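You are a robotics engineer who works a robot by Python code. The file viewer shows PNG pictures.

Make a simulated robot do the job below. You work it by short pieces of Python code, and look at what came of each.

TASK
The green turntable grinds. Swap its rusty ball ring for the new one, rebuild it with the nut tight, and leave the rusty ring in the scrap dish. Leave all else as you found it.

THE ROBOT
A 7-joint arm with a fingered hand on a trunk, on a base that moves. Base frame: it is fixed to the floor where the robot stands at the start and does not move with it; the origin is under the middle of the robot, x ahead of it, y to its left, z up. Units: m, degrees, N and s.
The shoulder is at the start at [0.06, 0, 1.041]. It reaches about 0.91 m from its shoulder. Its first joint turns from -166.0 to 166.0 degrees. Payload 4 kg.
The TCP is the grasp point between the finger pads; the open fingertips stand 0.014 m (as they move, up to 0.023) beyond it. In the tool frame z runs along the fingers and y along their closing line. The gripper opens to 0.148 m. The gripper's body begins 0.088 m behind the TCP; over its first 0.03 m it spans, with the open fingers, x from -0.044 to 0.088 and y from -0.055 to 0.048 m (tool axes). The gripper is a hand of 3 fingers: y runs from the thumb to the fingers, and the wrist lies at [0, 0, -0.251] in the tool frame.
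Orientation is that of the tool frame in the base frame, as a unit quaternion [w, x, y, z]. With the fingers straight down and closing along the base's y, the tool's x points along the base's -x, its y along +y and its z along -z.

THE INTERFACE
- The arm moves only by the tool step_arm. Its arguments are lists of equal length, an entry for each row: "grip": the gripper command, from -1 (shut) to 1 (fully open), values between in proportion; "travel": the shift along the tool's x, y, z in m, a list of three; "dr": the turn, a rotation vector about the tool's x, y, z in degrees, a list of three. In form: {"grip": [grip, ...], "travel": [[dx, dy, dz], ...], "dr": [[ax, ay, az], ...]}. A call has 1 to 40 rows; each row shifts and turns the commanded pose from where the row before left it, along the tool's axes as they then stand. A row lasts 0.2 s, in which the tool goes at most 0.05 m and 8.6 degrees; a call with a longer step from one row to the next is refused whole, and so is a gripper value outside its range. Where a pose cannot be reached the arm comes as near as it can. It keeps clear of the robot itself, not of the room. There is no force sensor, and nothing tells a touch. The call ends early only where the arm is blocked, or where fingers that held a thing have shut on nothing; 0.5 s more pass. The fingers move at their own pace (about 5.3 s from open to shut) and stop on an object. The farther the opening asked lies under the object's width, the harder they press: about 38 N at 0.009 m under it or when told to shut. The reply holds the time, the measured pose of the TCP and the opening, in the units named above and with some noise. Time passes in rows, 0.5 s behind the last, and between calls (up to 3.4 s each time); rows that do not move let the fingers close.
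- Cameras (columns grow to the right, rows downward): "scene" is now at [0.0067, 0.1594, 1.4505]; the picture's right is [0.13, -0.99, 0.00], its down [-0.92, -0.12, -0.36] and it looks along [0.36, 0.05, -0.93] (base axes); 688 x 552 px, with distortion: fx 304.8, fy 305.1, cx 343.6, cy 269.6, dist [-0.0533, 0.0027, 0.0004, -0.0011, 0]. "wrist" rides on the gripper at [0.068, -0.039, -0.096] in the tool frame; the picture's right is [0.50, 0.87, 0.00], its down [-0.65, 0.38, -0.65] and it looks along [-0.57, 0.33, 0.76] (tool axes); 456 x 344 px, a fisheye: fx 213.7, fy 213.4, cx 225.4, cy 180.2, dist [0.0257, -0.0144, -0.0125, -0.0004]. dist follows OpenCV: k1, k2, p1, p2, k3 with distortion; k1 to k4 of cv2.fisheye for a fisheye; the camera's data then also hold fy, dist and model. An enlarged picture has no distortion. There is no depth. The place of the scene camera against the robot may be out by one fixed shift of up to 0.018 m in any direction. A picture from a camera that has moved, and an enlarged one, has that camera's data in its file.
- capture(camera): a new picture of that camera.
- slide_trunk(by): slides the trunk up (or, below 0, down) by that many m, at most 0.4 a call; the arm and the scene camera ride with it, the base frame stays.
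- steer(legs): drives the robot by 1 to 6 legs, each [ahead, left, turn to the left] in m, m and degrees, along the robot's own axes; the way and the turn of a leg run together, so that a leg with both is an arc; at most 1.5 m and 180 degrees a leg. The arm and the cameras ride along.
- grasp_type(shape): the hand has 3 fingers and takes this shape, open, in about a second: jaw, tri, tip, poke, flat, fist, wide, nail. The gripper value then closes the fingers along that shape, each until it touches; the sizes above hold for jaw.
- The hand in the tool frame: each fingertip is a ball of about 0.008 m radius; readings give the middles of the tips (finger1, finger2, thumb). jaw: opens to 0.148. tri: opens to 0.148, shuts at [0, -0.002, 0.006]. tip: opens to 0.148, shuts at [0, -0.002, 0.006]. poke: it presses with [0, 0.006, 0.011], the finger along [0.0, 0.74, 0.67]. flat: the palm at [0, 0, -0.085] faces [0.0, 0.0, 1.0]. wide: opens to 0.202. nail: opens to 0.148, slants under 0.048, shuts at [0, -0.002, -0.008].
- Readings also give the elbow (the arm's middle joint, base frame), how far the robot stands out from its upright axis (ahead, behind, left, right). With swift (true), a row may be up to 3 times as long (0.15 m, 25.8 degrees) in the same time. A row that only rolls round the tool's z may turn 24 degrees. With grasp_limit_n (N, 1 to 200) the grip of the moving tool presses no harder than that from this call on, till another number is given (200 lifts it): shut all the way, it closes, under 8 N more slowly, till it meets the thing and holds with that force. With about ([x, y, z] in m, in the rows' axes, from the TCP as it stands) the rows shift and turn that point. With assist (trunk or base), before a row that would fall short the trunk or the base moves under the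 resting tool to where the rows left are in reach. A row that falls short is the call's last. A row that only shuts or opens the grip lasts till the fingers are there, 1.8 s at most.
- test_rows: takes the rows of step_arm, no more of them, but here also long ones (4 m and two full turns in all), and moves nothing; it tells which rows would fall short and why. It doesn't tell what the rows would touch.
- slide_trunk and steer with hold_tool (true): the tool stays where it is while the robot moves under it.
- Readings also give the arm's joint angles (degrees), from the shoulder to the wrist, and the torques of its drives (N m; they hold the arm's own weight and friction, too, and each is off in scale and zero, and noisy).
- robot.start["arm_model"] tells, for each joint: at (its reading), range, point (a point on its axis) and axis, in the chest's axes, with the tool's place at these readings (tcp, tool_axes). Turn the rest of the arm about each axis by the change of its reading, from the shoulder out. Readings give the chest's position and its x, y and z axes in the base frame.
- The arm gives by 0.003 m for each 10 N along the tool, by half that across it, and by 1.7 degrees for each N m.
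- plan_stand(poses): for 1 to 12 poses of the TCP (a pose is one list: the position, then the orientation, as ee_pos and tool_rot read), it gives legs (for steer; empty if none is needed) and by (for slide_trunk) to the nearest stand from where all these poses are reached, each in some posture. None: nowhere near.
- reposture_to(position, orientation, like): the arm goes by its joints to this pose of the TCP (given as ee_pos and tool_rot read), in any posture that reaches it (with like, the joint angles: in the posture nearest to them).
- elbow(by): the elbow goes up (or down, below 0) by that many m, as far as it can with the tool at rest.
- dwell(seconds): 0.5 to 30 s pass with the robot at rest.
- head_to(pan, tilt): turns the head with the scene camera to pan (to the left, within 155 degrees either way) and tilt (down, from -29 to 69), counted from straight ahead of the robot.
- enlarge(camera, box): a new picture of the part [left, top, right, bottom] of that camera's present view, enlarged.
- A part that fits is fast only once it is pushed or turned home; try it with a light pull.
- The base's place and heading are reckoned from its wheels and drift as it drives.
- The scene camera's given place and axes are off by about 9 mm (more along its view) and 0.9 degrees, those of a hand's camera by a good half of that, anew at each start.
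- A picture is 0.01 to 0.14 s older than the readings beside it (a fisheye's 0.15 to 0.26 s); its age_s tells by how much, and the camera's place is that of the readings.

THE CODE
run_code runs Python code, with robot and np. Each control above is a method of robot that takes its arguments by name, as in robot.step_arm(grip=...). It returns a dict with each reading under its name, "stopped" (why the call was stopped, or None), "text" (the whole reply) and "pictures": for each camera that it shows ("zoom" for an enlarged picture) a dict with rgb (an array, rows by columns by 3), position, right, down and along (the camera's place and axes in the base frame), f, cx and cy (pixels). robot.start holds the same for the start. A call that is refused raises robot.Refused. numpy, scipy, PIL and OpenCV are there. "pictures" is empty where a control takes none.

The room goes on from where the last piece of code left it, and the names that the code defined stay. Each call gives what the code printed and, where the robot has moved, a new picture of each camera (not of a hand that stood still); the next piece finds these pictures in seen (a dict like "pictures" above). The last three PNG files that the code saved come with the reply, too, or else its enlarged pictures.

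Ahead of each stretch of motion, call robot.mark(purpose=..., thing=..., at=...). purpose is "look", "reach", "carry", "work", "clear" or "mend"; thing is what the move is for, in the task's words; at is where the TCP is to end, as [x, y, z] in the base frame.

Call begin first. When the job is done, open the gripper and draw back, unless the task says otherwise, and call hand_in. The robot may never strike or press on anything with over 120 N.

Request:
begin()

```text
The code runs in /workdir/runs/start0.
clock: 0.0
ee_pos: [0.4006, -0.2201, 0.9951]
tool_rot: [0.0, 0.0, 1.0, 0.001]
grip_width: 0.1476
shape: jaw
fingertips: [[0.0713, 0.0415, 0.0054], [-0.071, 0.0409, 0.0061], [0.0002, -0.0824, 0.0056]]
joint angles: [20.5, 11.6, -14.1, 106.4, 3.2, 62.3, -125.8]
joint torques: [-1.51, -9.38, 0.32, -5.82, 0.06, -0.01, 0.05]
elbow: [0.1552, -0.0441, 1.365]
trunk travel left (down, up): [-0.476, 0.114]
robot x, y, heading: [-0.0014, 0.0038, 0.1]
stands out: [0.483, 0.285, 0.337, 0.311]
chest position: [-0.0005, 0.0004, 1.0408]
chest axes: [[1.0, 0.0, 0.0], [0.0, 1.0, 0.0], [0.0, 0.0, 1.0]]
head pan, tilt: [7.3, 68.7]
at 0 s; pictures: scene, wrist
```

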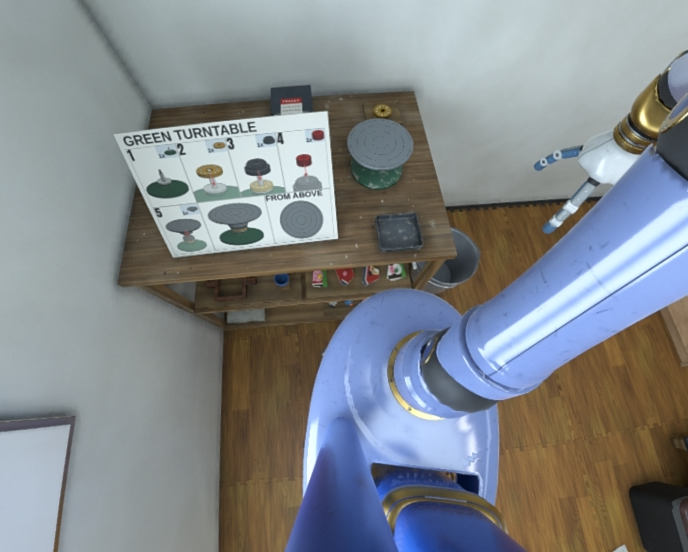

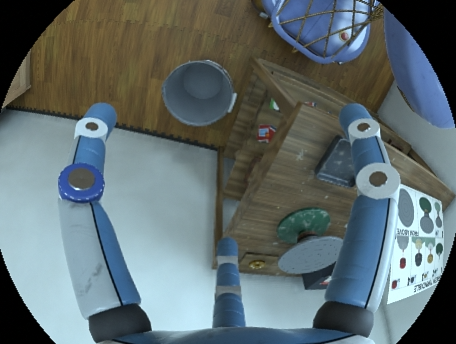

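```python
print(robot.start.keys())
print(robot.start['arm_model'])
from PIL import Image
def save(p,name): Image.fromarray(np.asarray(p['rgb']).astype('uint8')).save(name)
r=robot.enlarge(camera='scene',box=[110,100,350,270]); z1=r['pictures']['zoom']; save(z1,'a.png')
r=robot.enlarge(camera='scene',box=[330,85,440,195]); z2=r['pictures']['zoom']; save(z2,'b.png')
r=robot.enlarge(camera='scene',box=[350,185,460,275]); z3=r['pictures']['zoom']; save(z3,'c.png')
print({k:(v if k!='rgb' else v.shape) for k,v in z2.items()})
print({k:(v if k!='rgb' else v.shape) for k,v in robot.start['pictures']['scene'].items()})
print({k:(v if k!='rgb' else v.shape) for k,v in robot.start['pictures']['wrist'].items()})
```

```text
dict_keys(['stopped', 'text', 'clock', 'ee_pos', 'tool_rot', 'grip_width', 'shape', 'fingertips', 'joint angles', 'joint torques', 'elbow', 'trunk travel left (down, up)', 'robot x, y, heading', 'stands out', 'chest position', 'chest axes', 'head pan, tilt', 'pictures', 'arm_model'])
{'at': [20.47, 11.59, -14.12, 106.44, 3.2, 62.31, -125.82], 'range': [[-164.0, 164.0], [-84.0, 118.0], [-147.0, 147.0], [2.0, 147.0], [-164.0, 164.0], [-115.0, 115.0], [-172.0, 172.0]], 'point': [[0.06, 0.0, -0.1617], [0.06, 0.0, 0.0002], [0.079, -0.0071, 0.0991], [0.1527, -0.0441, 0.3228], [0.2419, -0.106, 0.3071], [0.4, -0.2199, 0.2051], [0.4, -0.2199, 0.1351]], 'axis': [[0.0, 0.0, -1.0], [0.3497, 0.9368, 0.0], [0.1881, -0.0703, 0.9796], [0.563, 0.825, -0.0489], [0.7186, -0.5179, -0.464], [0.5849, 0.8111, 0.0005], [0.0009, 0.0, -1.0]], 'slides': [False, False, False, False, False, False, False], 'tcp': [0.4002, -0.2199, -0.0456], 'tool_axes': [[-1.0, -0.0003, -0.0009], [-0.0003, 1.0, 0.0], [0.0009, 0.0, -1.0]]}
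{'position': array([0.0067, 0.1594, 1.4505]), 'right': array([ 0.1264, -0.992 ,  0.    ]), 'down': array([-0.9241, -0.1177, -0.3635]), 'along': array([ 0.3606,  0.0459, -0.9316]), 'f': 1455.0, 'cx': 139.9, 'cy': 904.8, 'age_s': 0.029, 'rgb': (548, 688, 3)}
{'position': array([0.0067, 0.1594, 1.4505]), 'right': array([ 0.1264, -0.992 ,  0.    ]), 'down': array([-0.9241, -0.1177, -0.3635]), 'along': array([ 0.3606,  0.0459, -0.9316]), 'f': 304.8, 'cx': 343.6, 'cy': 269.6, 'fy': 305.1, 'dist': array([-0.0533,  0.0027,  0.0004, -0.0011,  0.    ]), 'model': 'radial', 'age_s': 0.029, 'rgb': (552, 688, 3)}
{'position': array([ 0.332 , -0.2591,  1.0905]), 'right': array([-4.997e-01,  8.663e-01, -5.000e-04]), 'down': array([0.6553, 0.3783, 0.6538]), 'along': array([ 0.5665,  0.3263, -0.7567]), 'f': 213.7, 'cx': 225.4, 'cy': 180.2, 'fy': 213.4, 'dist': array([ 0.0257, -0.0144, -0.0125, -0.0004]), 'model': 'fisheye', 'age_s': 0.2, 'rgb': (344, 456, 3)}
at 0 s; pictures: a.png, b.png, c.png
```

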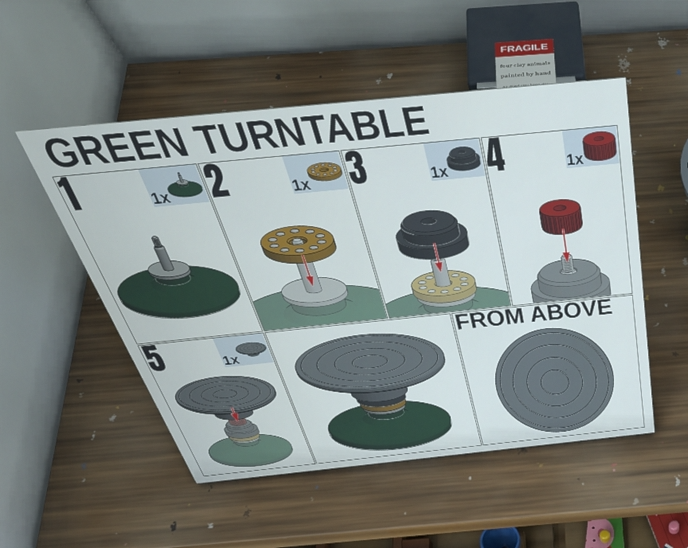

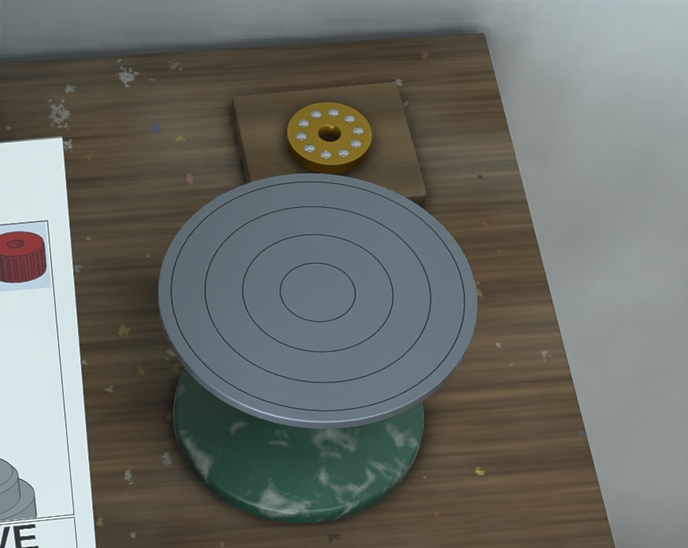

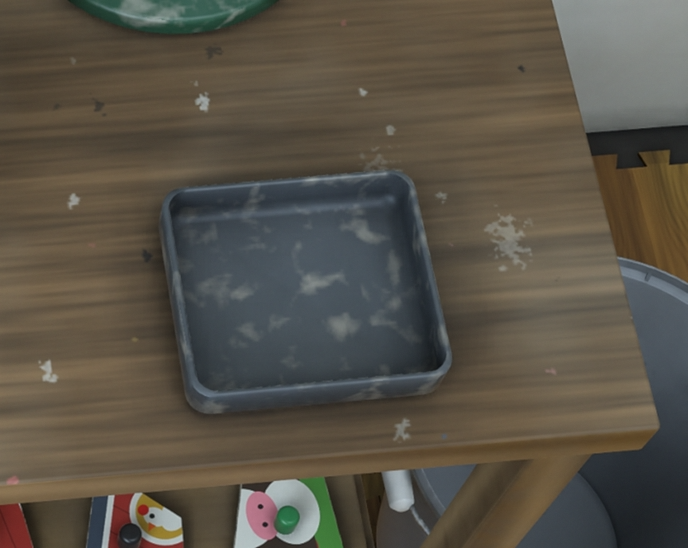

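```python
r=robot.enlarge(camera='scene',box=[135,135,245,215]); save(r['pictures']['zoom'],'a.png')
r=robot.enlarge(camera='scene',box=[225,122,335,205]); save(r['pictures']['zoom'],'b.png')
r=robot.enlarge(camera='scene',box=[155,185,275,265]); save(r['pictures']['zoom'],'c.png')
```

```text
at 0 s; pictures: a.png, b.png, c.png
```

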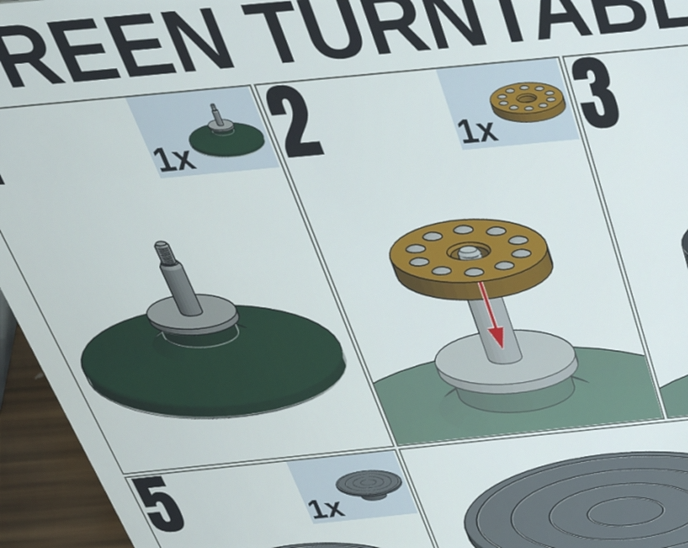

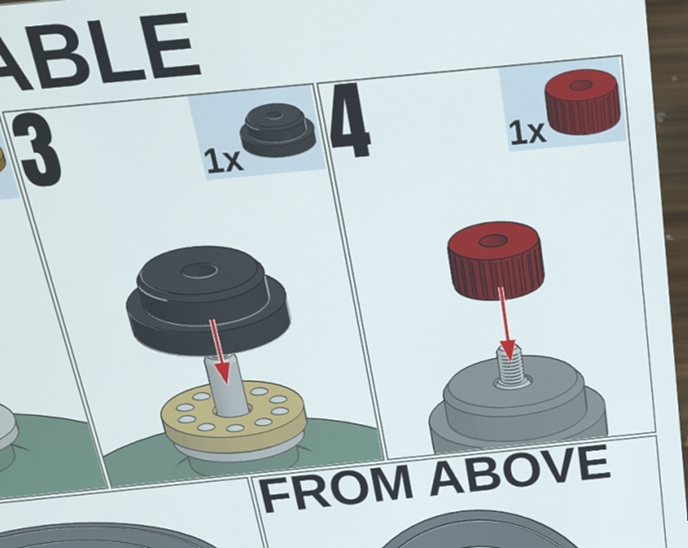

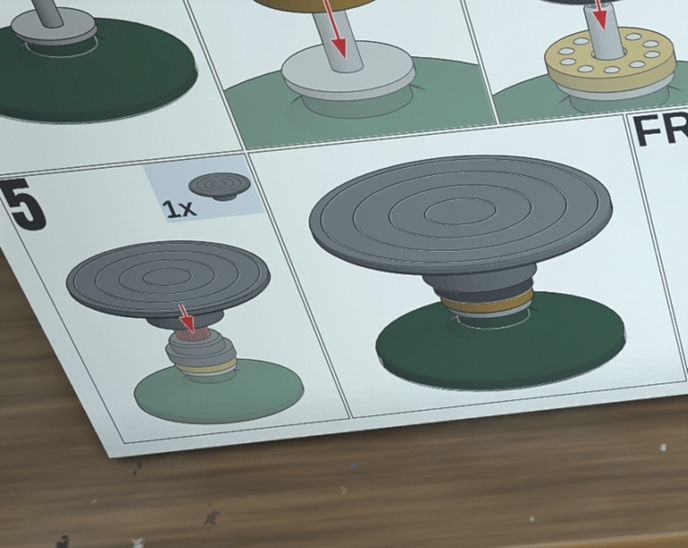

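```python
r=robot.enlarge(camera='wrist',box=[235,190,365,295]); w1=r['pictures']['zoom']; save(w1,'a.png')
r=robot.enlarge(camera='wrist',box=[260,90,390,200]); w2=r['pictures']['zoom']; save(w2,'b.png')
r=robot.enlarge(camera='scene',box=[255,70,335,134]); save(r['pictures']['zoom'],'c.png')
print({k:(v if k!='rgb' else v.shape) for k,v in w1.items()})
```

```text
{'position': array([ 0.332 , -0.2591,  1.0905]), 'right': array([-4.997e-01,  8.663e-01, -5.000e-04]), 'down': array([0.6553, 0.3783, 0.6538]), 'along': array([ 0.5665,  0.3263, -0.7567]), 'f': 557.6, 'cx': -25.3, 'cy': 16.9, 'age_s': 0.2, 'rgb': (456, 456, 3)}
at 0 s; pictures: a.png, b.png, c.png
```

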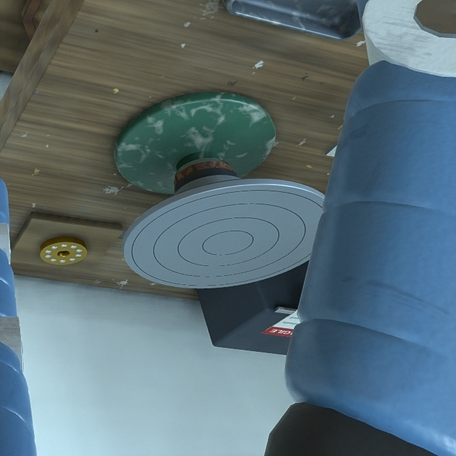

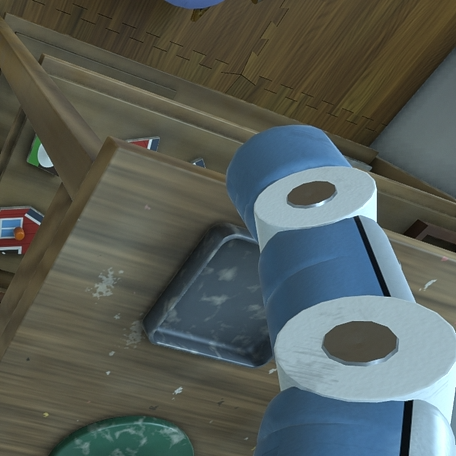

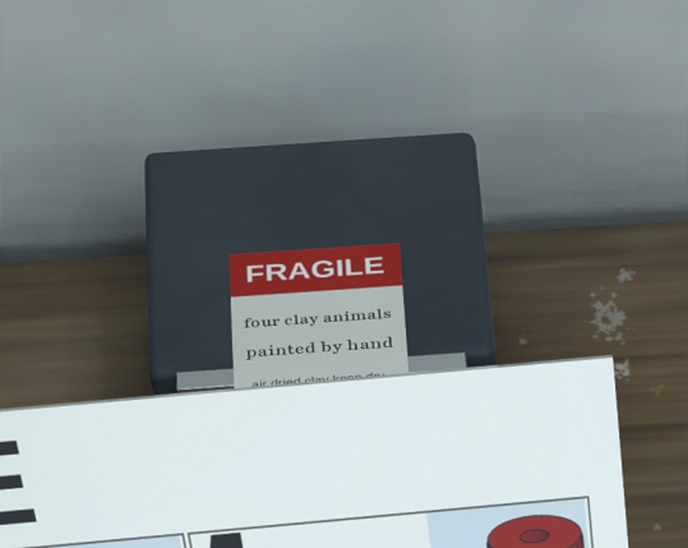

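```python
import cv2
from scipy.spatial.transform import Rotation as Rot
from scipy.optimize import least_squares
np.set_printoptions(precision=4,suppress=True)
def ray(p,u,v):
    if p.get('model')=='fisheye':
        K=np.array([[p['f'],0,p['cx']],[0,p['fy'],p['cy']],[0,0,1]])
        x,y=cv2.fisheye.undistortPoints(np.array([[[u,v]]],float),K,np.array(p['dist']))[0,0]
    elif p.get('model')=='radial':
        K=np.array([[p['f'],0,p['cx']],[0,p['fy'],p['cy']],[0,0,1]])
        x,y=cv2.undistortPoints(np.array([[[u,v]]],float),K,np.array(p['dist']))[0,0]
    else:
        x,y=(u-p['cx'])/p['f'],(v-p['cy'])/p['f']
    d=np.array(p['right'])*x+np.array(p['down'])*y+np.array(p['along'])
    return np.array(p['position']),d/np.linalg.norm(d)
def proj(p,X):
    X=np.atleast_2d(X)-np.array(p['position'])
    c=np.stack([X@p['right'],X@p['down'],X@p['along']],1)
    if p.get('model')=='fisheye':
        K=np.array([[p['f'],0,p['cx']],[0,p['fy'],p['cy']],[0,0,1]])
        return cv2.fisheye.projectPoints(c[:,None,:],np.zeros(3),np.zeros(3),K,np.array(p['dist']))[0][:,0]
    if p.get('model')=='radial':
        K=np.array([[p['f'],0,p['cx']],[0,p['fy'],p['cy']],[0,0,1]])
        return cv2.projectPoints(c[:,None,:],np.zeros(3),np.zeros(3),K,np.array(p['dist']))[0][:,0]
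    return np.stack([p['cx']+p['f']*c[:,0]/c[:,2],p['cy']+p['f']*c[:,1]/c[:,2]],1)
def tri(*obs):
    A=np.zeros((3,3));b=np.zeros(3);rs=[]
    for p,u,v in obs:
        o,d=ray(p,u,v);M=np.eye(3)-np.outer(d,d);A+=M;b+=M@o;rs.append((o,M))
    X=np.linalg.solve(A,b)
    return X,[round(float(np.linalg.norm(M@(X-o))),4) for o,M in rs]
def onz(p,u,v,z):
    o,d=ray(p,u,v);return o+d*(z-o[2])/d[2]
print('plate',tri((z2,318,292),(w1,228,243)))
print('ring',tri((z2,329.5,133),(w1,63.5,252)))
print('corner',tri((z3,658,428),(w2,110,139)))
print('splash',tri((z3,508,240),(w2,104,283)))
print('pink',tri((z3,551,371),(w2,147,207)))
print('yellow',tri((z2,480,471),(w1,36,171)))
print('white',tri((z3,203,102),(w1,259,65)))
print('white',tri((z3,363,92),(w1,183,45)))
print('white',tri((z3,391,130),(w1,187,24)))
print('cardcorner',tri((z2,425,195),(w1,32,213)))
```

```text
plate (array([0.6002, 0.1386, 0.8603]), [0.0096, 0.0096])
ring (array([0.81  , 0.1383, 0.7784]), [0.0094, 0.0094])
corner (array([ 0.3659, -0.089 ,  0.7374]), [0.0066, 0.0066])
splash (array([ 0.4458, -0.0215,  0.75  ]), [0.0094, 0.0094])
pink (array([ 0.3839, -0.04  ,  0.7493]), [0.0091, 0.0091])
yellow (array([0.6277, 0.013 , 0.7721]), [0.0584, 0.0584])
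white (array([0.497 , 0.1162, 0.7556]), [0.0099, 0.0099])
white (array([0.5121, 0.0449, 0.7548]), [0.01, 0.01])
white (array([0.4937, 0.0317, 0.7543]), [0.0099, 0.0099])
cardcorner (array([0.7784, 0.0745, 0.7653]), [0.0082, 0.0082])
at 0 s; pictures: none, as the robot has not moved
```

```python
from PIL import ImageDraw
S0=robot.start['pictures']['scene']; W0=robot.start['pictures']['wrist']
r=robot.enlarge(camera='scene',box=[240,75,480,285]); zs=r['pictures']['zoom']; save(zs,'b.png')
def ortho(p,z,x0,x1,y0,y1,res=0.001,grid=0.05):
    xs=np.arange(x1,x0,-res);ys=np.arange(y1,y0,-res)
    X,Y=np.meshgrid(xs,ys,indexing='ij')
    P=np.stack([X.ravel(),Y.ravel(),np.full(X.size,z)],1)
    uv=proj(p,P).astype('float32').reshape(len(xs),len(ys),2)
    im=cv2.remap(np.asarray(p['rgb']).astype('uint8'),uv[...,0],uv[...,1],cv2.INTER_CUBIC)
    if not grid: return im
    im=Image.fromarray(im);d=ImageDraw.Draw(im)
    for x in np.arange(np.ceil(x0/grid)*grid,x1,grid):
        d.line([(0,(x1-x)/res),(im.size[0],(x1-x)/res)],fill=(255,255,0),width=1);d.text((2,(x1-x)/res),'%.2f'%x,fill=(255,0,0))
    for y in np.arange(np.ceil(y0/grid)*grid,y1,grid):
        d.line([((y1-y)/res,0),((y1-y)/res,im.size[1])],fill=(255,255,0),width=1);d.text(((y1-y)/res+2,2),'%.2f'%y,fill=(255,0,0))
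    return im
ortho(zs,0.752,0.3,1.0,-0.15,0.55).save('a.png')
r=robot.enlarge(camera='scene',box=[520,125,660,245]); zh=r['pictures']['zoom']; save(zh,'c.png')
for n,uv in dict(sheetBR=(338,239),sheetBL=(173,257),tFL=(118,284),tBL=(154,109),tBR=(414,91),tFR=(456,254)).items(): print(n,onz(S0,*uv,0.752))
print('sheet TR',tri((S0,328,111),(W0,387,303)))
```

```text
sheetBR [0.3586 0.2187 0.752 ]
sheetBL [0.2565 0.6279 0.752 ]
tFL [0.1684 0.7446 0.752 ]
tBL [0.7536 0.8733 0.752 ]
tBR [0.9306 0.0435 0.752 ]
tFR [ 0.3551 -0.0832  0.752 ]
sheet TR (array([0.507 , 0.2522, 1.0201]), [0.0069, 0.0069])
at 0 s; pictures: b.png, a.png, c.png
```

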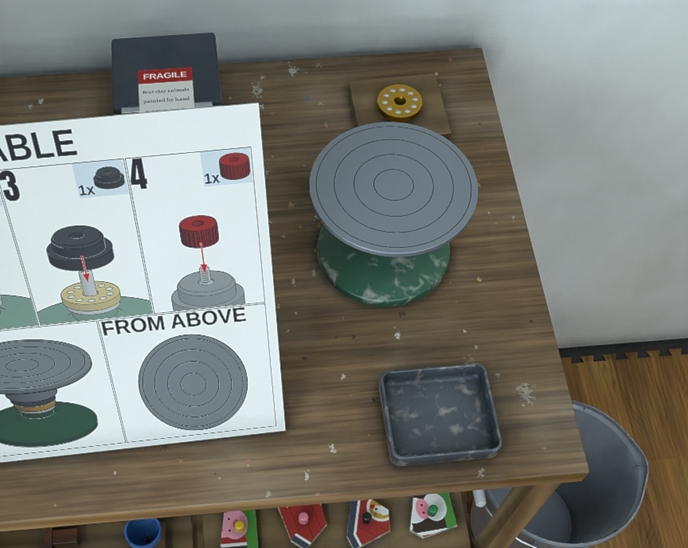

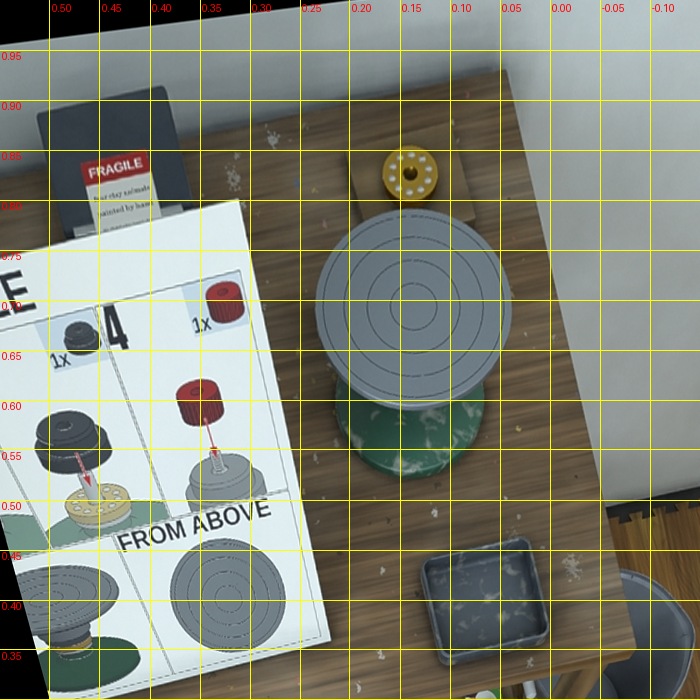

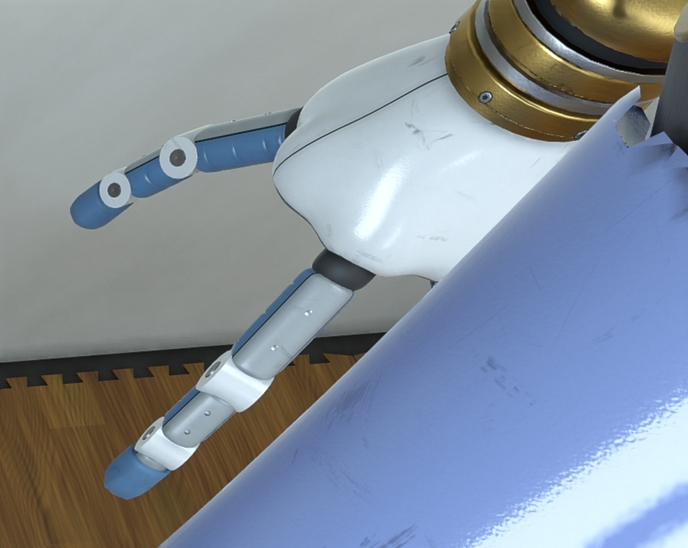

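```python
def Rdown(yaw):  # yaw 0: tool x=-X, y=+Y
    return Rot.from_euler('z',yaw,degrees=True)*Rot.from_quat([0,1,0,0])
def q(R): x,y,z,w=R.as_quat(); return [w,x,y,z]
def Rq(qq): return Rot.from_quat([qq[1],qq[2],qq[3],qq[0]])
def pose(p,yaw): return [float(v) for v in list(p)+q(Rdown(yaw))]
for nm,ps in dict(ring=[pose([0.81,0.138,0.78],0)],plate=[pose([0.6,0.138,0.86],0),pose([0.6,0.138,0.96],0)],
   all=[pose([0.81,0.138,0.78],0),pose([0.81,0.138,0.85],0),pose([0.6,0.138,0.80],0),pose([0.6,0.138,0.96],0),pose([0.41,0.06,0.78],0)],
   all2=[pose([0.81,0.138,0.78],0),pose([0.81,0.138,0.85],0),pose([0.6,0.138,0.80],0),pose([0.6,0.138,0.96],0),pose([0.41,0.06,0.78],0),pose([0.68,0.34,0.78],0)]).items():
    try:
        r=robot.plan_stand(poses=ps); print(nm,r['text'])
    except Exception as e: print(nm,e)
r=robot.enlarge(camera='wrist',box=[230,0,400,130]); w3=r['pictures']['zoom']; save(w3,'a.png')
r=robot.enlarge(camera='wrist',box=[140,30,300,170]); w4=r['pictures']['zoom']; save(w4,'b.png')
ortho(W0,0.0,-0.5,1.1,-1.0,0.7,res=0.002,grid=0.1).save('c.png')
```

```text
ring legs: None
by: None
plate legs: [[0.075, 0.0, 0.0]]
by: 0.0
all legs: None
by: None
all2 legs: None
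by: None
at 0 s; pictures: scene, wrist, a.png, b.png, c.png
```

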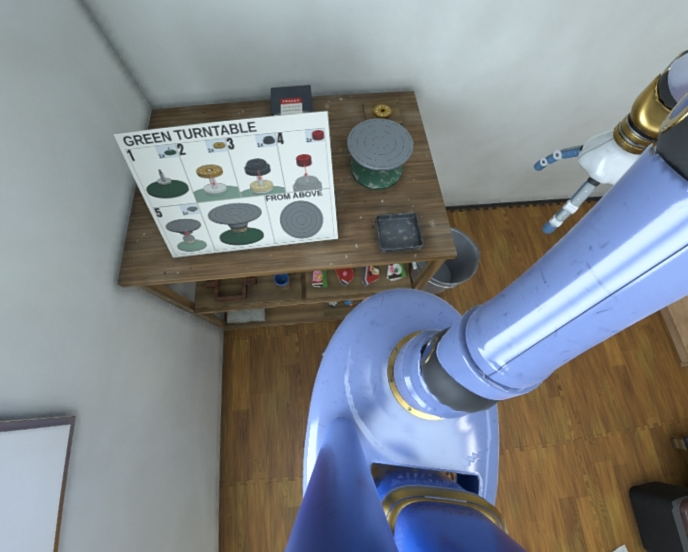

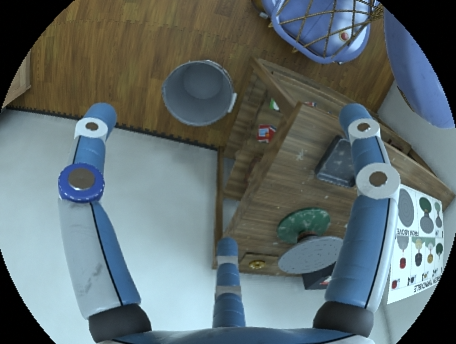

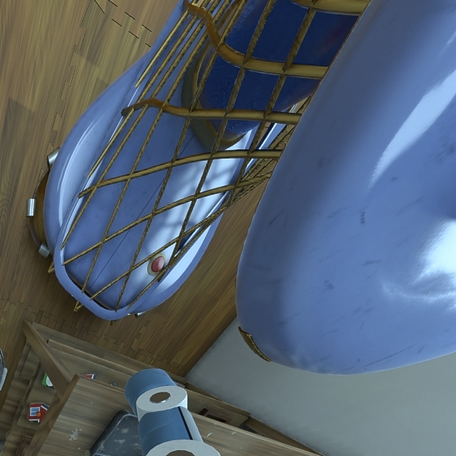

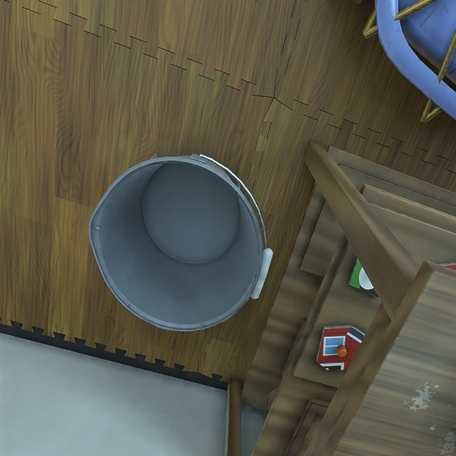

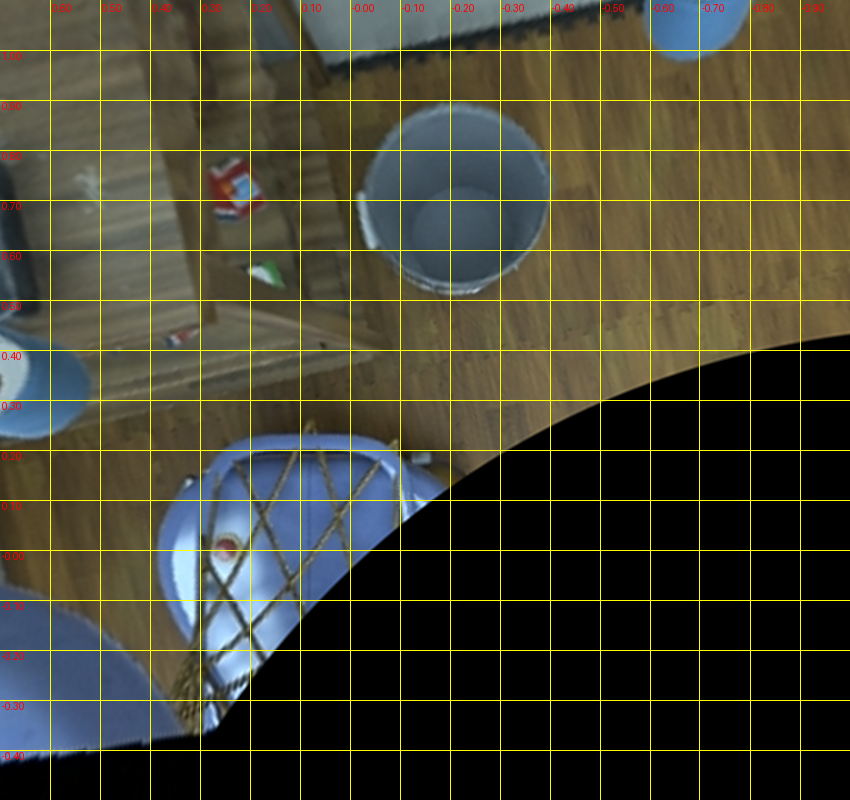

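```python
AM=robot.start['arm_model']
def fk(qd,pts=False):
    P=[np.array(p,float) for p in AM['point']];A=[np.array(a,float)/np.linalg.norm(a) for a in AM['axis']]
    t=np.array(AM['tcp'],float);T=np.array(AM['tool_axes'],float).T
    for i in range(7):
        R=Rot.from_rotvec(A[i]*np.radians(qd[i]-AM['at'][i])).as_matrix()
        for j in range(i+1,7): P[j]=P[i]+R@(P[j]-P[i]);A[j]=R@A[j]
        t=P[i]+R@(t-P[i]);T=R@T
    return (t,T,P) if pts else (t,T)
for e in [2,5,10,15,20,25,30,40,147]:
    qq=list(AM['at']);qq[3]=e
    t,T,P=fk(qq,True);print(e,np.linalg.norm(P[5]-P[1]))
r=robot.enlarge(camera='scene',box=[200,240,460,345]); zsh=r['pictures']['zoom']; save(zsh,'a.png')
r=robot.enlarge(camera='wrist',box=[240,20,340,120]); w5=r['pictures']['zoom']; save(w5,'b.png')
r=robot.enlarge(camera='scene',box=[362,92,404,128]); zr=r['pictures']['zoom']; save(zr,'c.png')
for tilt in [4,8,12,16,20]:
    R=Rot.from_euler('z',12.4,degrees=True)*Rot.from_euler('y',-tilt,degrees=True)*Rdown(0)
    r=robot.plan_stand(poses=[[0.81,0.138,0.78]+[float(v) for v in q(R)]]);print(tilt,r['text'].replace('\n',' '))
```

```text
2 0.6611253312412372
5 0.6625105221958595
10 0.6638102376130917
15 0.663846844492273
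20 0.6626202730686411
25 0.6601328609308045
30 0.6563893486289047
40 0.6451649426274508
147 0.2578274365403643
4 legs: None by: None
8 legs: None by: None
12 legs: [[0.075, 0.075, 0.0]] by: 0.0
16 legs: [[0.075, 0.075, 0.0]] by: 0.0
20 legs: [[0.075, 0.075, 0.0]] by: 0.0
at 0 s; pictures: scene, wrist, a.png, b.png, c.png
```

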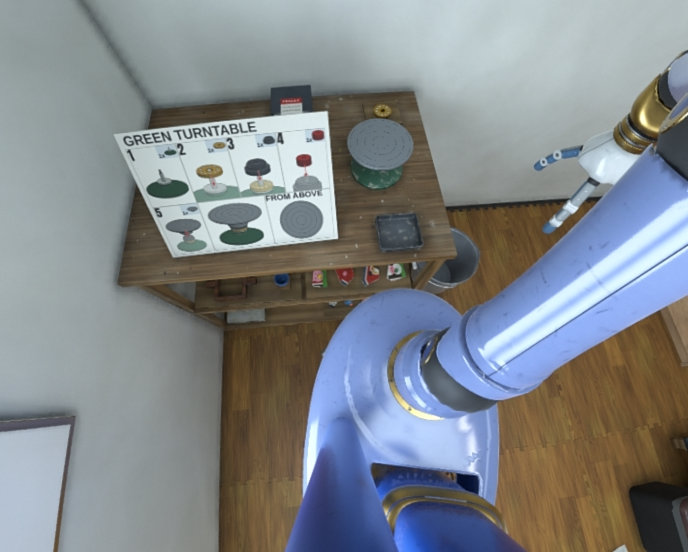

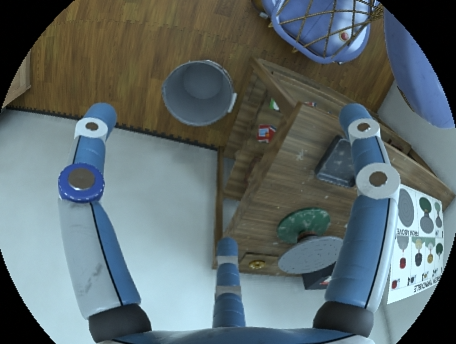

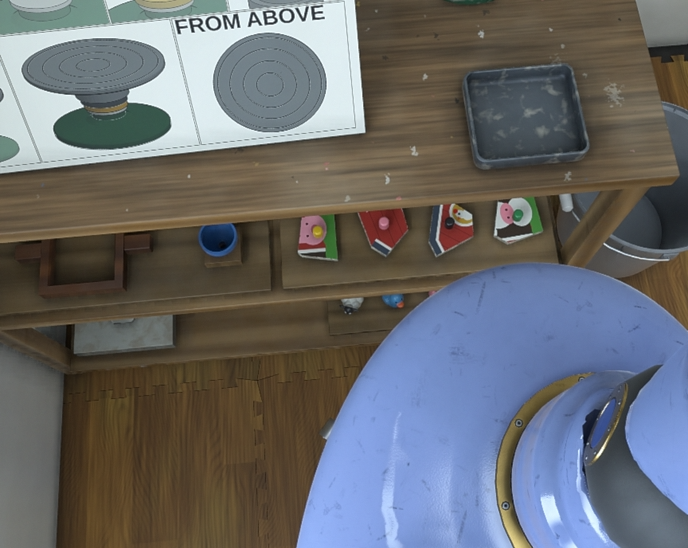

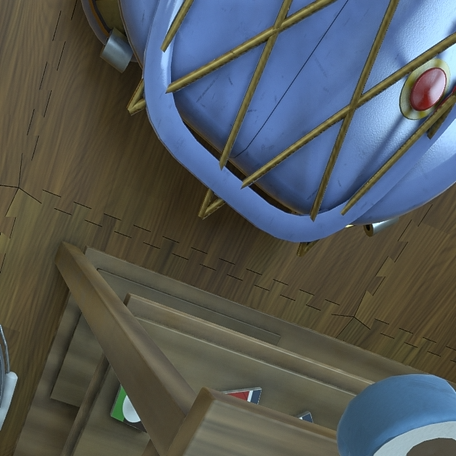

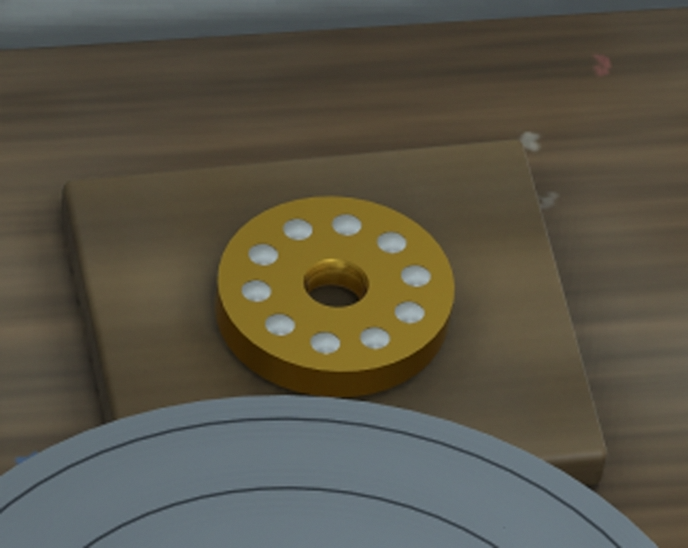

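```python
th=np.radians(12.4);nn=np.array([np.cos(th),np.sin(th),0]);tt=np.array([-np.sin(th),np.cos(th),0])
def nt(X): return np.array([X@nn,X@tt,X[2]])
print('leg foot',nt(onz(w5,64,242,0)),nt(onz(w5,80,248,0)),nt(onz(w5,56,264,0)))
for z in [0.05,0.1,0.15]: print('low shelf',z,nt(onz(w5,86,247,z)),nt(onz(w5,440,374,z)), nt(onz(zsh,80,372,z)),nt(onz(zsh,360,347,z)))
for z in [0.35,0.4,0.45]: print('mid shelf',z,nt(onz(w5,128,294,z)),nt(onz(w5,370,380,z)), nt(onz(zsh,50,322,z)),nt(onz(zsh,400,291,z)))
print('top',nt(onz(w5,204,388,0.725)),nt(onz(w5,335,432,0.725)))
for z in [0.2,0.3,0.4]:
    print('tray',z,[onz(w5,u,v,z)[:2] for u,v in [(146,110),(165,148),(200,187),(235,212),(270,234),(305,242),(345,228),(400,214),(455,190),(200,217)]])
for z in [0.05,0.1,0.15]:
    print('sensors',z,[onz(w5,u,v,z)[:2] for u,v in [(110,65),(368,231)]],onz(zsh,326,430,z))
for P in [[0.78,0.075,0.78],[0.79,0.0,0.78],[0.785,0.2,0.78],[0.78,0.3,0.78],[0.85,-0.075,0.78],[0.85,-0.15,0.78],[0.85,0,0.78]]:
    r=robot.plan_stand(poses=[pose(P,0)]);print(P,r['text'].replace('\n',' '))
```

```text
leg foot [ 0.3701 -0.1604  0.    ] [ 0.3699 -0.1332  0.    ] [ 0.4016 -0.1611  0.    ]
low shelf 0.05 [ 0.3613 -0.1339  0.05  ] [0.3478 0.5184 0.05  ] [0.3348 0.6557 0.05  ] [0.3348 0.1633 0.05  ]
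low shelf 0.1 [ 0.3569 -0.1431  0.1   ] [0.344  0.4779 0.1   ] [0.3243 0.6378 0.1   ] [0.3243 0.163  0.1   ]
low shelf 0.15 [ 0.3524 -0.1522  0.15  ] [0.3402 0.4374 0.15  ] [0.3138 0.6199 0.15  ] [0.3138 0.1627 0.15  ]
mid shelf 0.35 [ 0.3614 -0.1256  0.35  ] [0.3565 0.1993 0.35  ] [0.3463 0.5937 0.35  ] [0.3471 0.0979 0.35  ]
mid shelf 0.4 [ 0.3552 -0.139   0.4   ] [0.3506 0.164  0.4   ] [0.3325 0.5737 0.4   ] [0.3332 0.1005 0.4   ]
mid shelf 0.45 [ 0.3489 -0.1525  0.45  ] [0.3446 0.1286 0.45  ] [0.3186 0.5537 0.45  ] [0.3193 0.103  0.45  ]
top [ 0.3465 -0.1589  0.725 ] [ 0.3454 -0.0642  0.725 ]
tray 0.2 [array([ 0.2332, -0.1029]), array([ 0.248 , -0.0615]), array([0.2549, 0.0003]), array([0.2518, 0.0558]), array([0.2462, 0.1114]), array([0.2299, 0.1569]), array([0.1944, 0.1886]), array([0.1504, 0.2357]), array([0.1015, 0.2721]), array([0.2774, 0.0217])]
tray 0.3 [array([ 0.2443, -0.1205]), array([ 0.2575, -0.0837]), array([ 0.2636, -0.0288]), array([0.2608, 0.0204]), array([0.2559, 0.0698]), array([0.2414, 0.1102]), array([0.2098, 0.1383]), array([0.1708, 0.1801]), array([0.1274, 0.2125]), array([ 0.2836, -0.0099])]
tray 0.4 [array([ 0.2554, -0.138 ]), array([ 0.2669, -0.1059]), array([ 0.2722, -0.058 ]), array([ 0.2698, -0.0149]), array([0.2655, 0.0282]), array([0.2528, 0.0635]), array([0.2253, 0.088 ]), array([0.1912, 0.1246]), array([0.1533, 0.1528]), array([ 0.2897, -0.0414])]
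sensors 0.05 [array([ 0.2059, -0.1451]), array([0.1566, 0.2966])] [0.1431 0.2697 0.05  ]
sensors 0.1 [array([ 0.212 , -0.1506]), array([0.1651, 0.2699])] [0.1382 0.2658 0.1   ]
sensors 0.15 [array([ 0.218 , -0.1561]), array([0.1735, 0.2432])] [0.1334 0.2618 0.15  ]
[0.78, 0.075, 0.78] legs: None by: None
[0.79, 0.0, 0.78] legs: None by: None
[0.785, 0.2, 0.78] legs: None by: None
[0.78, 0.3, 0.78] legs: None by: None
[0.85, -0.075, 0.78] legs: None by: None
[0.85, -0.15, 0.78] legs: [[0.75, -0.675, 0.0]] by: 0.0
[0.85, 0, 0.78] legs: None by: None
at 0 s; pictures: scene, wrist
```

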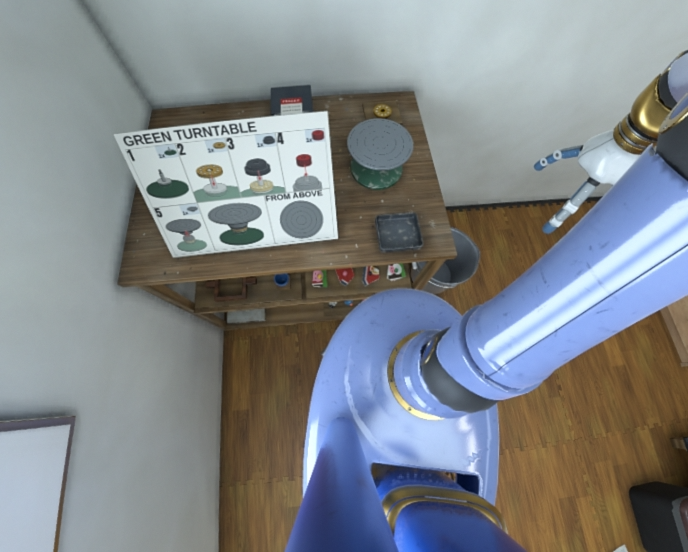

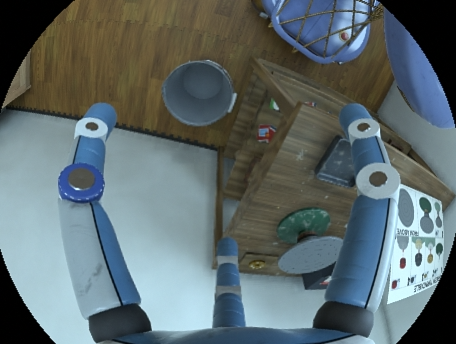

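```python
for P in [[0.735,0.33,0.78],[0.75,0.2,0.78],[0.765,0.075,0.78],[0.77,0.075,0.78],[0.685,0.5,0.78],[0.70,0.42,0.78],[0.81,-0.1,0.78],[0.79,-0.05,0.78]]:
    r=robot.plan_stand(poses=[pose(P,0)]);print(P,r['text'].replace('\n',' '))
# reach test, radial from the shoulder
p0=np.array(robot.start['ee_pos']);R0=Rq(robot.start['tool_rot'])
u=np.array([0.34,-0.22,0]);u/=np.linalg.norm(u)
for d in [0.63,0.64,0.65,0.655,0.66,0.67]:
    P=np.array([0.06,0,0.78])+u*d
    r=robot.test_rows(grip=[1],travel=[list(R0.inv().apply(P-p0))],dr=[[0,0,0]]);print(d,r['text'])
```

```text
[0.735, 0.33, 0.78] legs: [[0.075, 0.15, 0.0]] by: 0.0
[0.75, 0.2, 0.78] legs: [[0.075, 0.15, 0.0]] by: 0.0
[0.765, 0.075, 0.78] legs: [[0.075, 0.075, 0.0]] by: 0.0
[0.77, 0.075, 0.78] legs: None by: None
[0.685, 0.5, 0.78] legs: None by: None
[0.7, 0.42, 0.78] legs: [[0.075, 0.15, 0.0]] by: 0.0
[0.81, -0.1, 0.78] legs: [[0.15, -0.3, 0.0], [0.0, 0.0, 15.0]] by: 0.0
[0.79, -0.05, 0.78] legs: [[0.15, -0.3, 0.0], [0.0, 0.0, 15.0]] by: 0.0
0.63 every row is in reach
fingertips at the last pose, as now bent (base frame): [[0.518, -0.301, 0.774], [0.66, -0.301, 0.775], [0.589, -0.424, 0.774]]
0.64 every row is in reach
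fingertips at the last pose, as now bent (base frame): [[0.526, -0.307, 0.775], [0.668, -0.307, 0.775], [0.597, -0.43, 0.775]]
0.65 every row is in reach
fingertips at the last pose, as now bent (base frame): [[0.535, -0.312, 0.775], [0.677, -0.312, 0.775], [0.606, -0.435, 0.775]]
0.655 every row is in reach
fingertips at the last pose, as now bent (base frame): [[0.539, -0.315, 0.775], [0.681, -0.315, 0.775], [0.61, -0.438, 0.775]]
0.66 every row is in reach
fingertips at the last pose, as now bent (base frame): [[0.543, -0.318, 0.775], [0.685, -0.318, 0.775], [0.614, -0.441, 0.775]]
0.67 would fall short: row 1 (row 1: the arm is stretched; short by 0.008 m and 0.0 degrees; no clear posture reaches the last pose from here; it does with the base 0.1 m ahead and 0.0 to the left; it does with the tool turned by [0.0, -15.0, 0.0] degrees about the base axes; with assist the robot looks for a place from which the rows are in reach)
fingertips at the last pose, as now bent (base frame): [[0.551, -0.323, 0.775], [0.693, -0.323, 0.775], [0.622, -0.446, 0.775]]
at 0 s; pictures: scene, wrist
```

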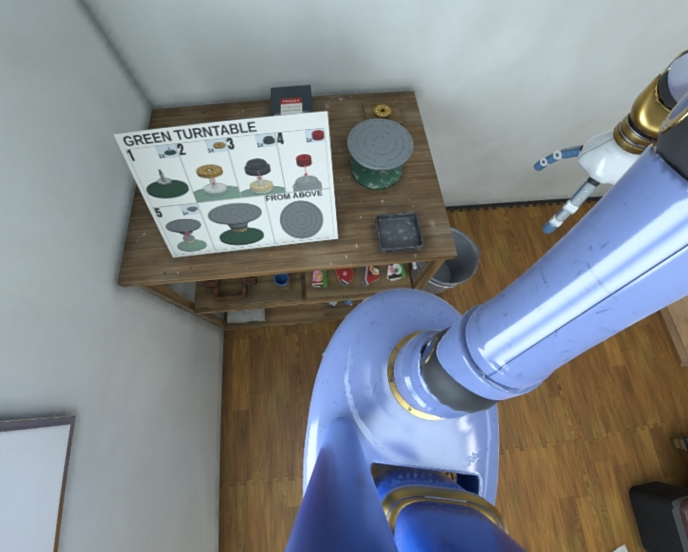

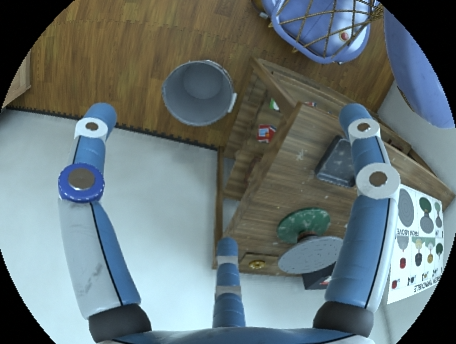

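```python
robot.mark(purpose='reach',thing='green turntable',at=[0.537,-0.107,0.995])
r=robot.steer(legs=[[0.1018,0.0106,12.4]]);print(r['text']);last=r
print(r['pictures'].keys())
```

```text
clock: 1.4
ee_pos: [0.5389, -0.1073, 0.9956]
tool_rot: [0.0, -0.109, 0.994, 0.0]
grip_width: 0.1476
shape: jaw
fingertips: [[0.0713, 0.0415, 0.0054], [-0.071, 0.0409, 0.0061], [0.0002, -0.0824, 0.0056]]
joint angles: [20.4, 11.6, -14.1, 106.4, 3.2, 62.3, -125.8]
joint torques: [-1.47, -9.75, 0.53, -5.52, 0.15, -0.1, 0.04]
elbow: [0.2569, 0.013, 1.3639]
trunk travel left (down, up): [-0.476, 0.114]
robot x, y, heading: [0.1045, 0.0216, 12.4]
stands out: [0.483, 0.342, 0.336, 0.311]
chest position: [0.1016, 0.0215, 1.0405]
chest axes: [[0.9764, 0.216, 0.0003], [-0.216, 0.9764, 0.0004], [-0.0002, -0.0005, 1.0]]
head pan, tilt: [7.3, 68.7]
dict_keys([])
at 1 s; pictures: scene, wrist
```

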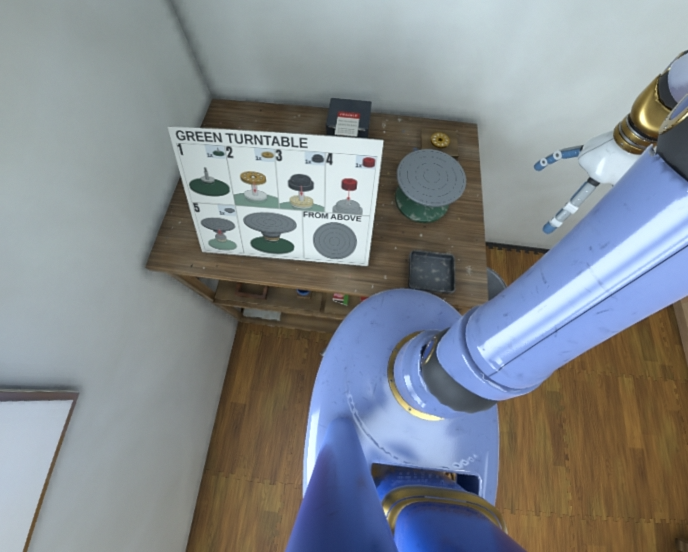

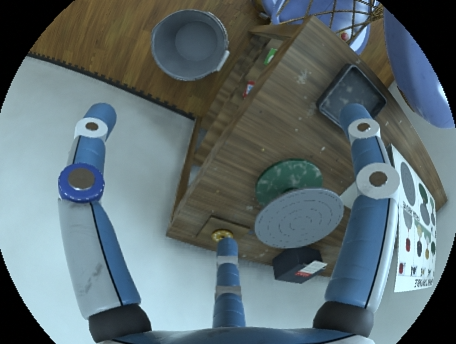

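```python
S1=seen['scene'];W1=seen['wrist']
LOG={}
def zoom(cam,box,name,fn=None):
    r=robot.enlarge(camera=cam,box=[int(v) for v in box]);p=r['pictures']['zoom'];p['cam']=cam
    p['st']={k:r.get(k,last.get(k)) for k in ['ee_pos','tool_rot','chest position','chest axes','joint angles','fingertips']}
    LOG[name]=p
    if fn: 
        im=Image.fromarray(np.asarray(p['rgb']).astype('uint8'))
        if cam=='wrist': im=im.resize((im.size[0]*2,im.size[1]*2),Image.BICUBIC)
        im.save(fn)
    return p
p=zoom('wrist',[240,145,370,290],'w1a','a.png')
zoom('scene',[370,115,500,230],'s1a','b.png')
zoom('wrist',[160,20,440,300],'w1b','c.png')
print(p['st'],p['rgb'].shape)
r=robot.capture(camera='wrist');print(r.keys())
```

```text
{'ee_pos': [0.5389, -0.1073, 0.9956], 'tool_rot': [0.0, -0.109, 0.994, 0.0], 'chest position': [0.1016, 0.0215, 1.0405], 'chest axes': [[0.9764, 0.216, 0.0003], [-0.216, 0.9764, 0.0004], [-0.0002, -0.0005, 1.0]], 'joint angles': [20.4, 11.6, -14.1, 106.4, 3.2, 62.3, -125.8], 'fingertips': [[0.0713, 0.0415, 0.0054], [-0.071, 0.0409, 0.0061], [0.0002, -0.0824, 0.0056]]} (456, 456, 3)
dict_keys(['stopped', 'text', 'taken', 'pictures'])
at 1 s; pictures: a.png, b.png, c.png
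```

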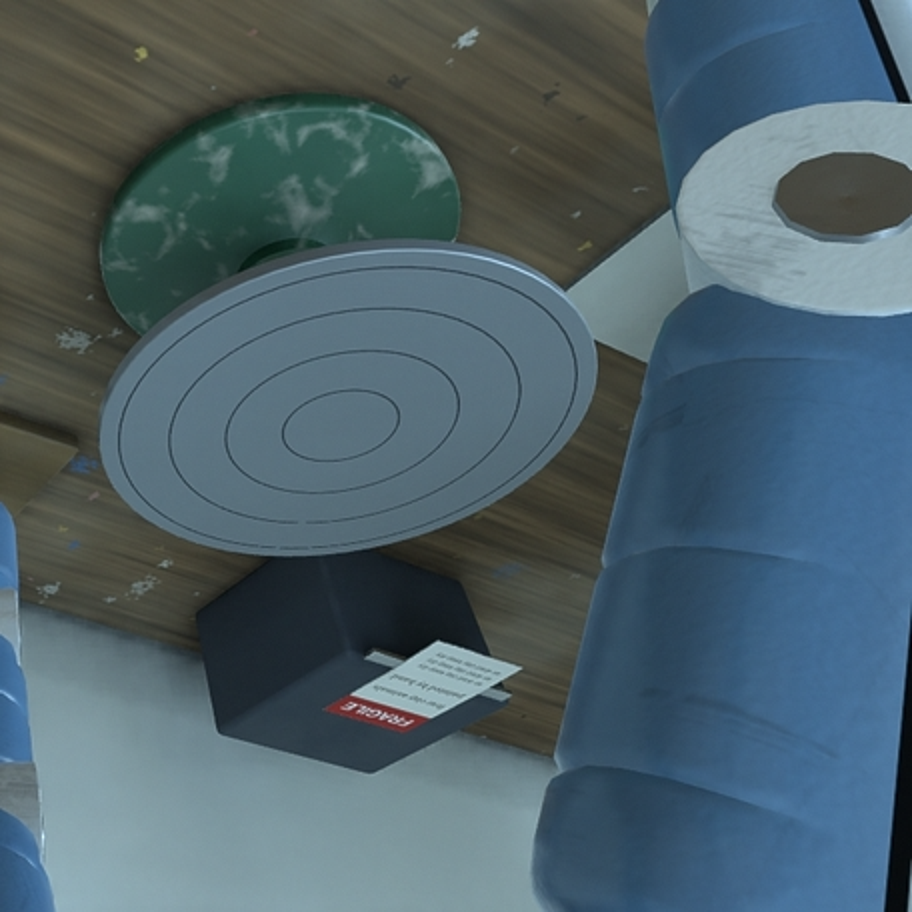

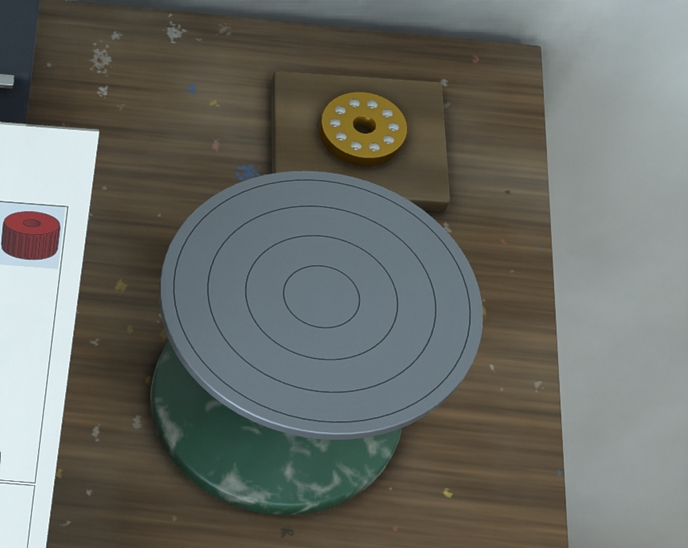

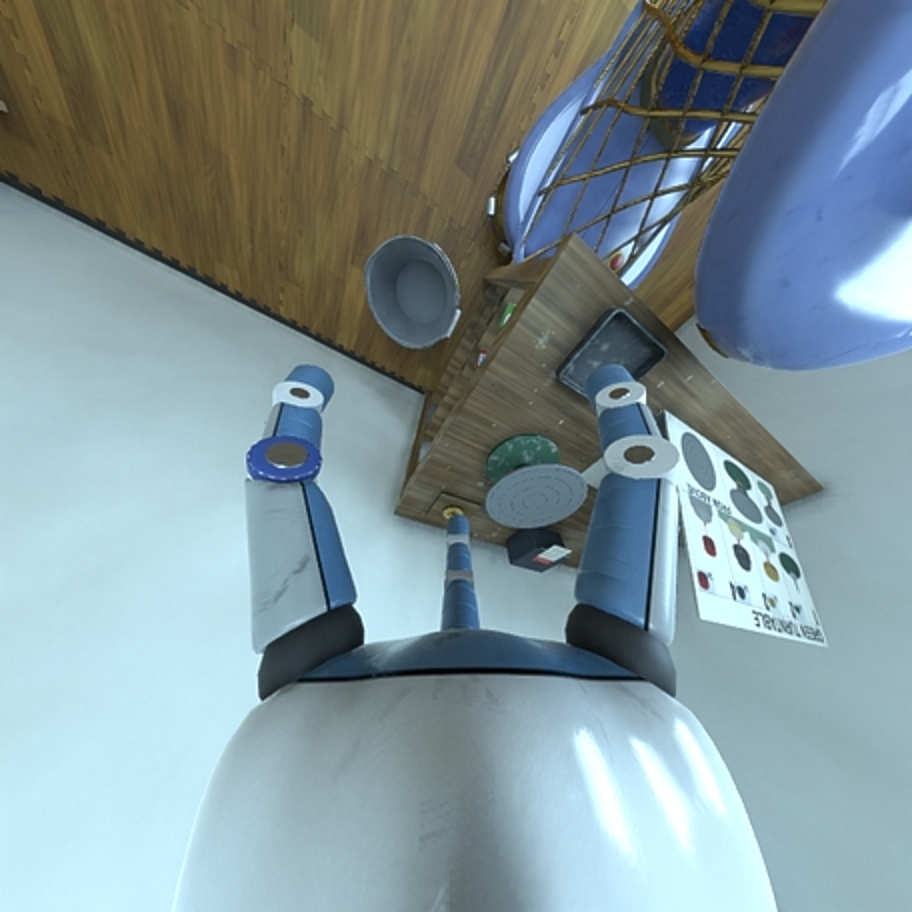

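```python
import time
t0=time.time()
for i in range(4):
    r=robot.capture(camera='wrist');p=r['pictures']['wrist'];print(p['position'],p['right'],p['along'],r['taken'])
print(r['text'],time.time()-t0)
ST={}
def station(name,cam='wrist',boxes=None,stand=1):
    if boxes is None:
        boxes=[[x,y,x+114,y+114] for x in (20,120,220,320) for y in (10,115,220)] if cam=='wrist' else [[x,y,x+110,y+88] for x in (320,400) for y in (92,160,228)]
    full=robot.capture(camera=cam)['pictures'][cam]
    tiles=[robot.enlarge(camera=cam,box=b)['pictures']['zoom'] for b in boxes]
    ST[name]=dict(cam=cam,full=full,tiles=tiles,stand=stand,rd={k:v for k,v in last.items() if k!='pictures'})
    return ST[name]
t0=time.time()
station('w1');station('s1','scene')
ST['w0']=dict(cam='wrist',full=W0,tiles=[w1,w2,w4],stand=0,rd=robot.start)
ST['s0']=dict(cam='scene',full=S0,tiles=[zs,z1,z2,z3],stand=0,rd=robot.start)
print(time.time()-t0,[(t['f'],t['cx'],t['cy']) for t in ST['w1']['tiles']])
Image.fromarray(np.asarray(W1['rgb']).astype('uint8')).save('a.png')
```

```text
[ 0.4818 -0.1591  1.091 ] [-0.6752  0.7377  0.0003] [ 0.4819  0.4415 -0.7568] 
[ 0.4818 -0.1591  1.091 ] [-0.6752  0.7377  0.0003] [ 0.4819  0.4415 -0.7568] 
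[ 0.4818 -0.1591  1.091 ] [-0.6752  0.7377  0.0003] [ 0.4819  0.4415 -0.7568] 
[ 0.4818 -0.1591  1.091 ] [-0.6752  0.7377  0.0003] [ 0.4819  0.4415 -0.7568] 
taken 1.7401738166809082
15.192610502243042 [(245.4, 526.0, 526.0), (427.2, 649.9, 256.0), (234.6, 502.8, -47.1), (516.0, 398.6, 594.8), (766.0, 423.7, 262.3), (579.9, 407.2, -109.5), (510.0, 47.0, 593.2), (762.1, 19.5, 262.4), (574.1, 37.5, -108.4), (245.6, -70.9, 526.5), (412.0, -194.6, 255.7), (234.6, -47.3, -47.3)]
at 1 s; pictures: a.png
```

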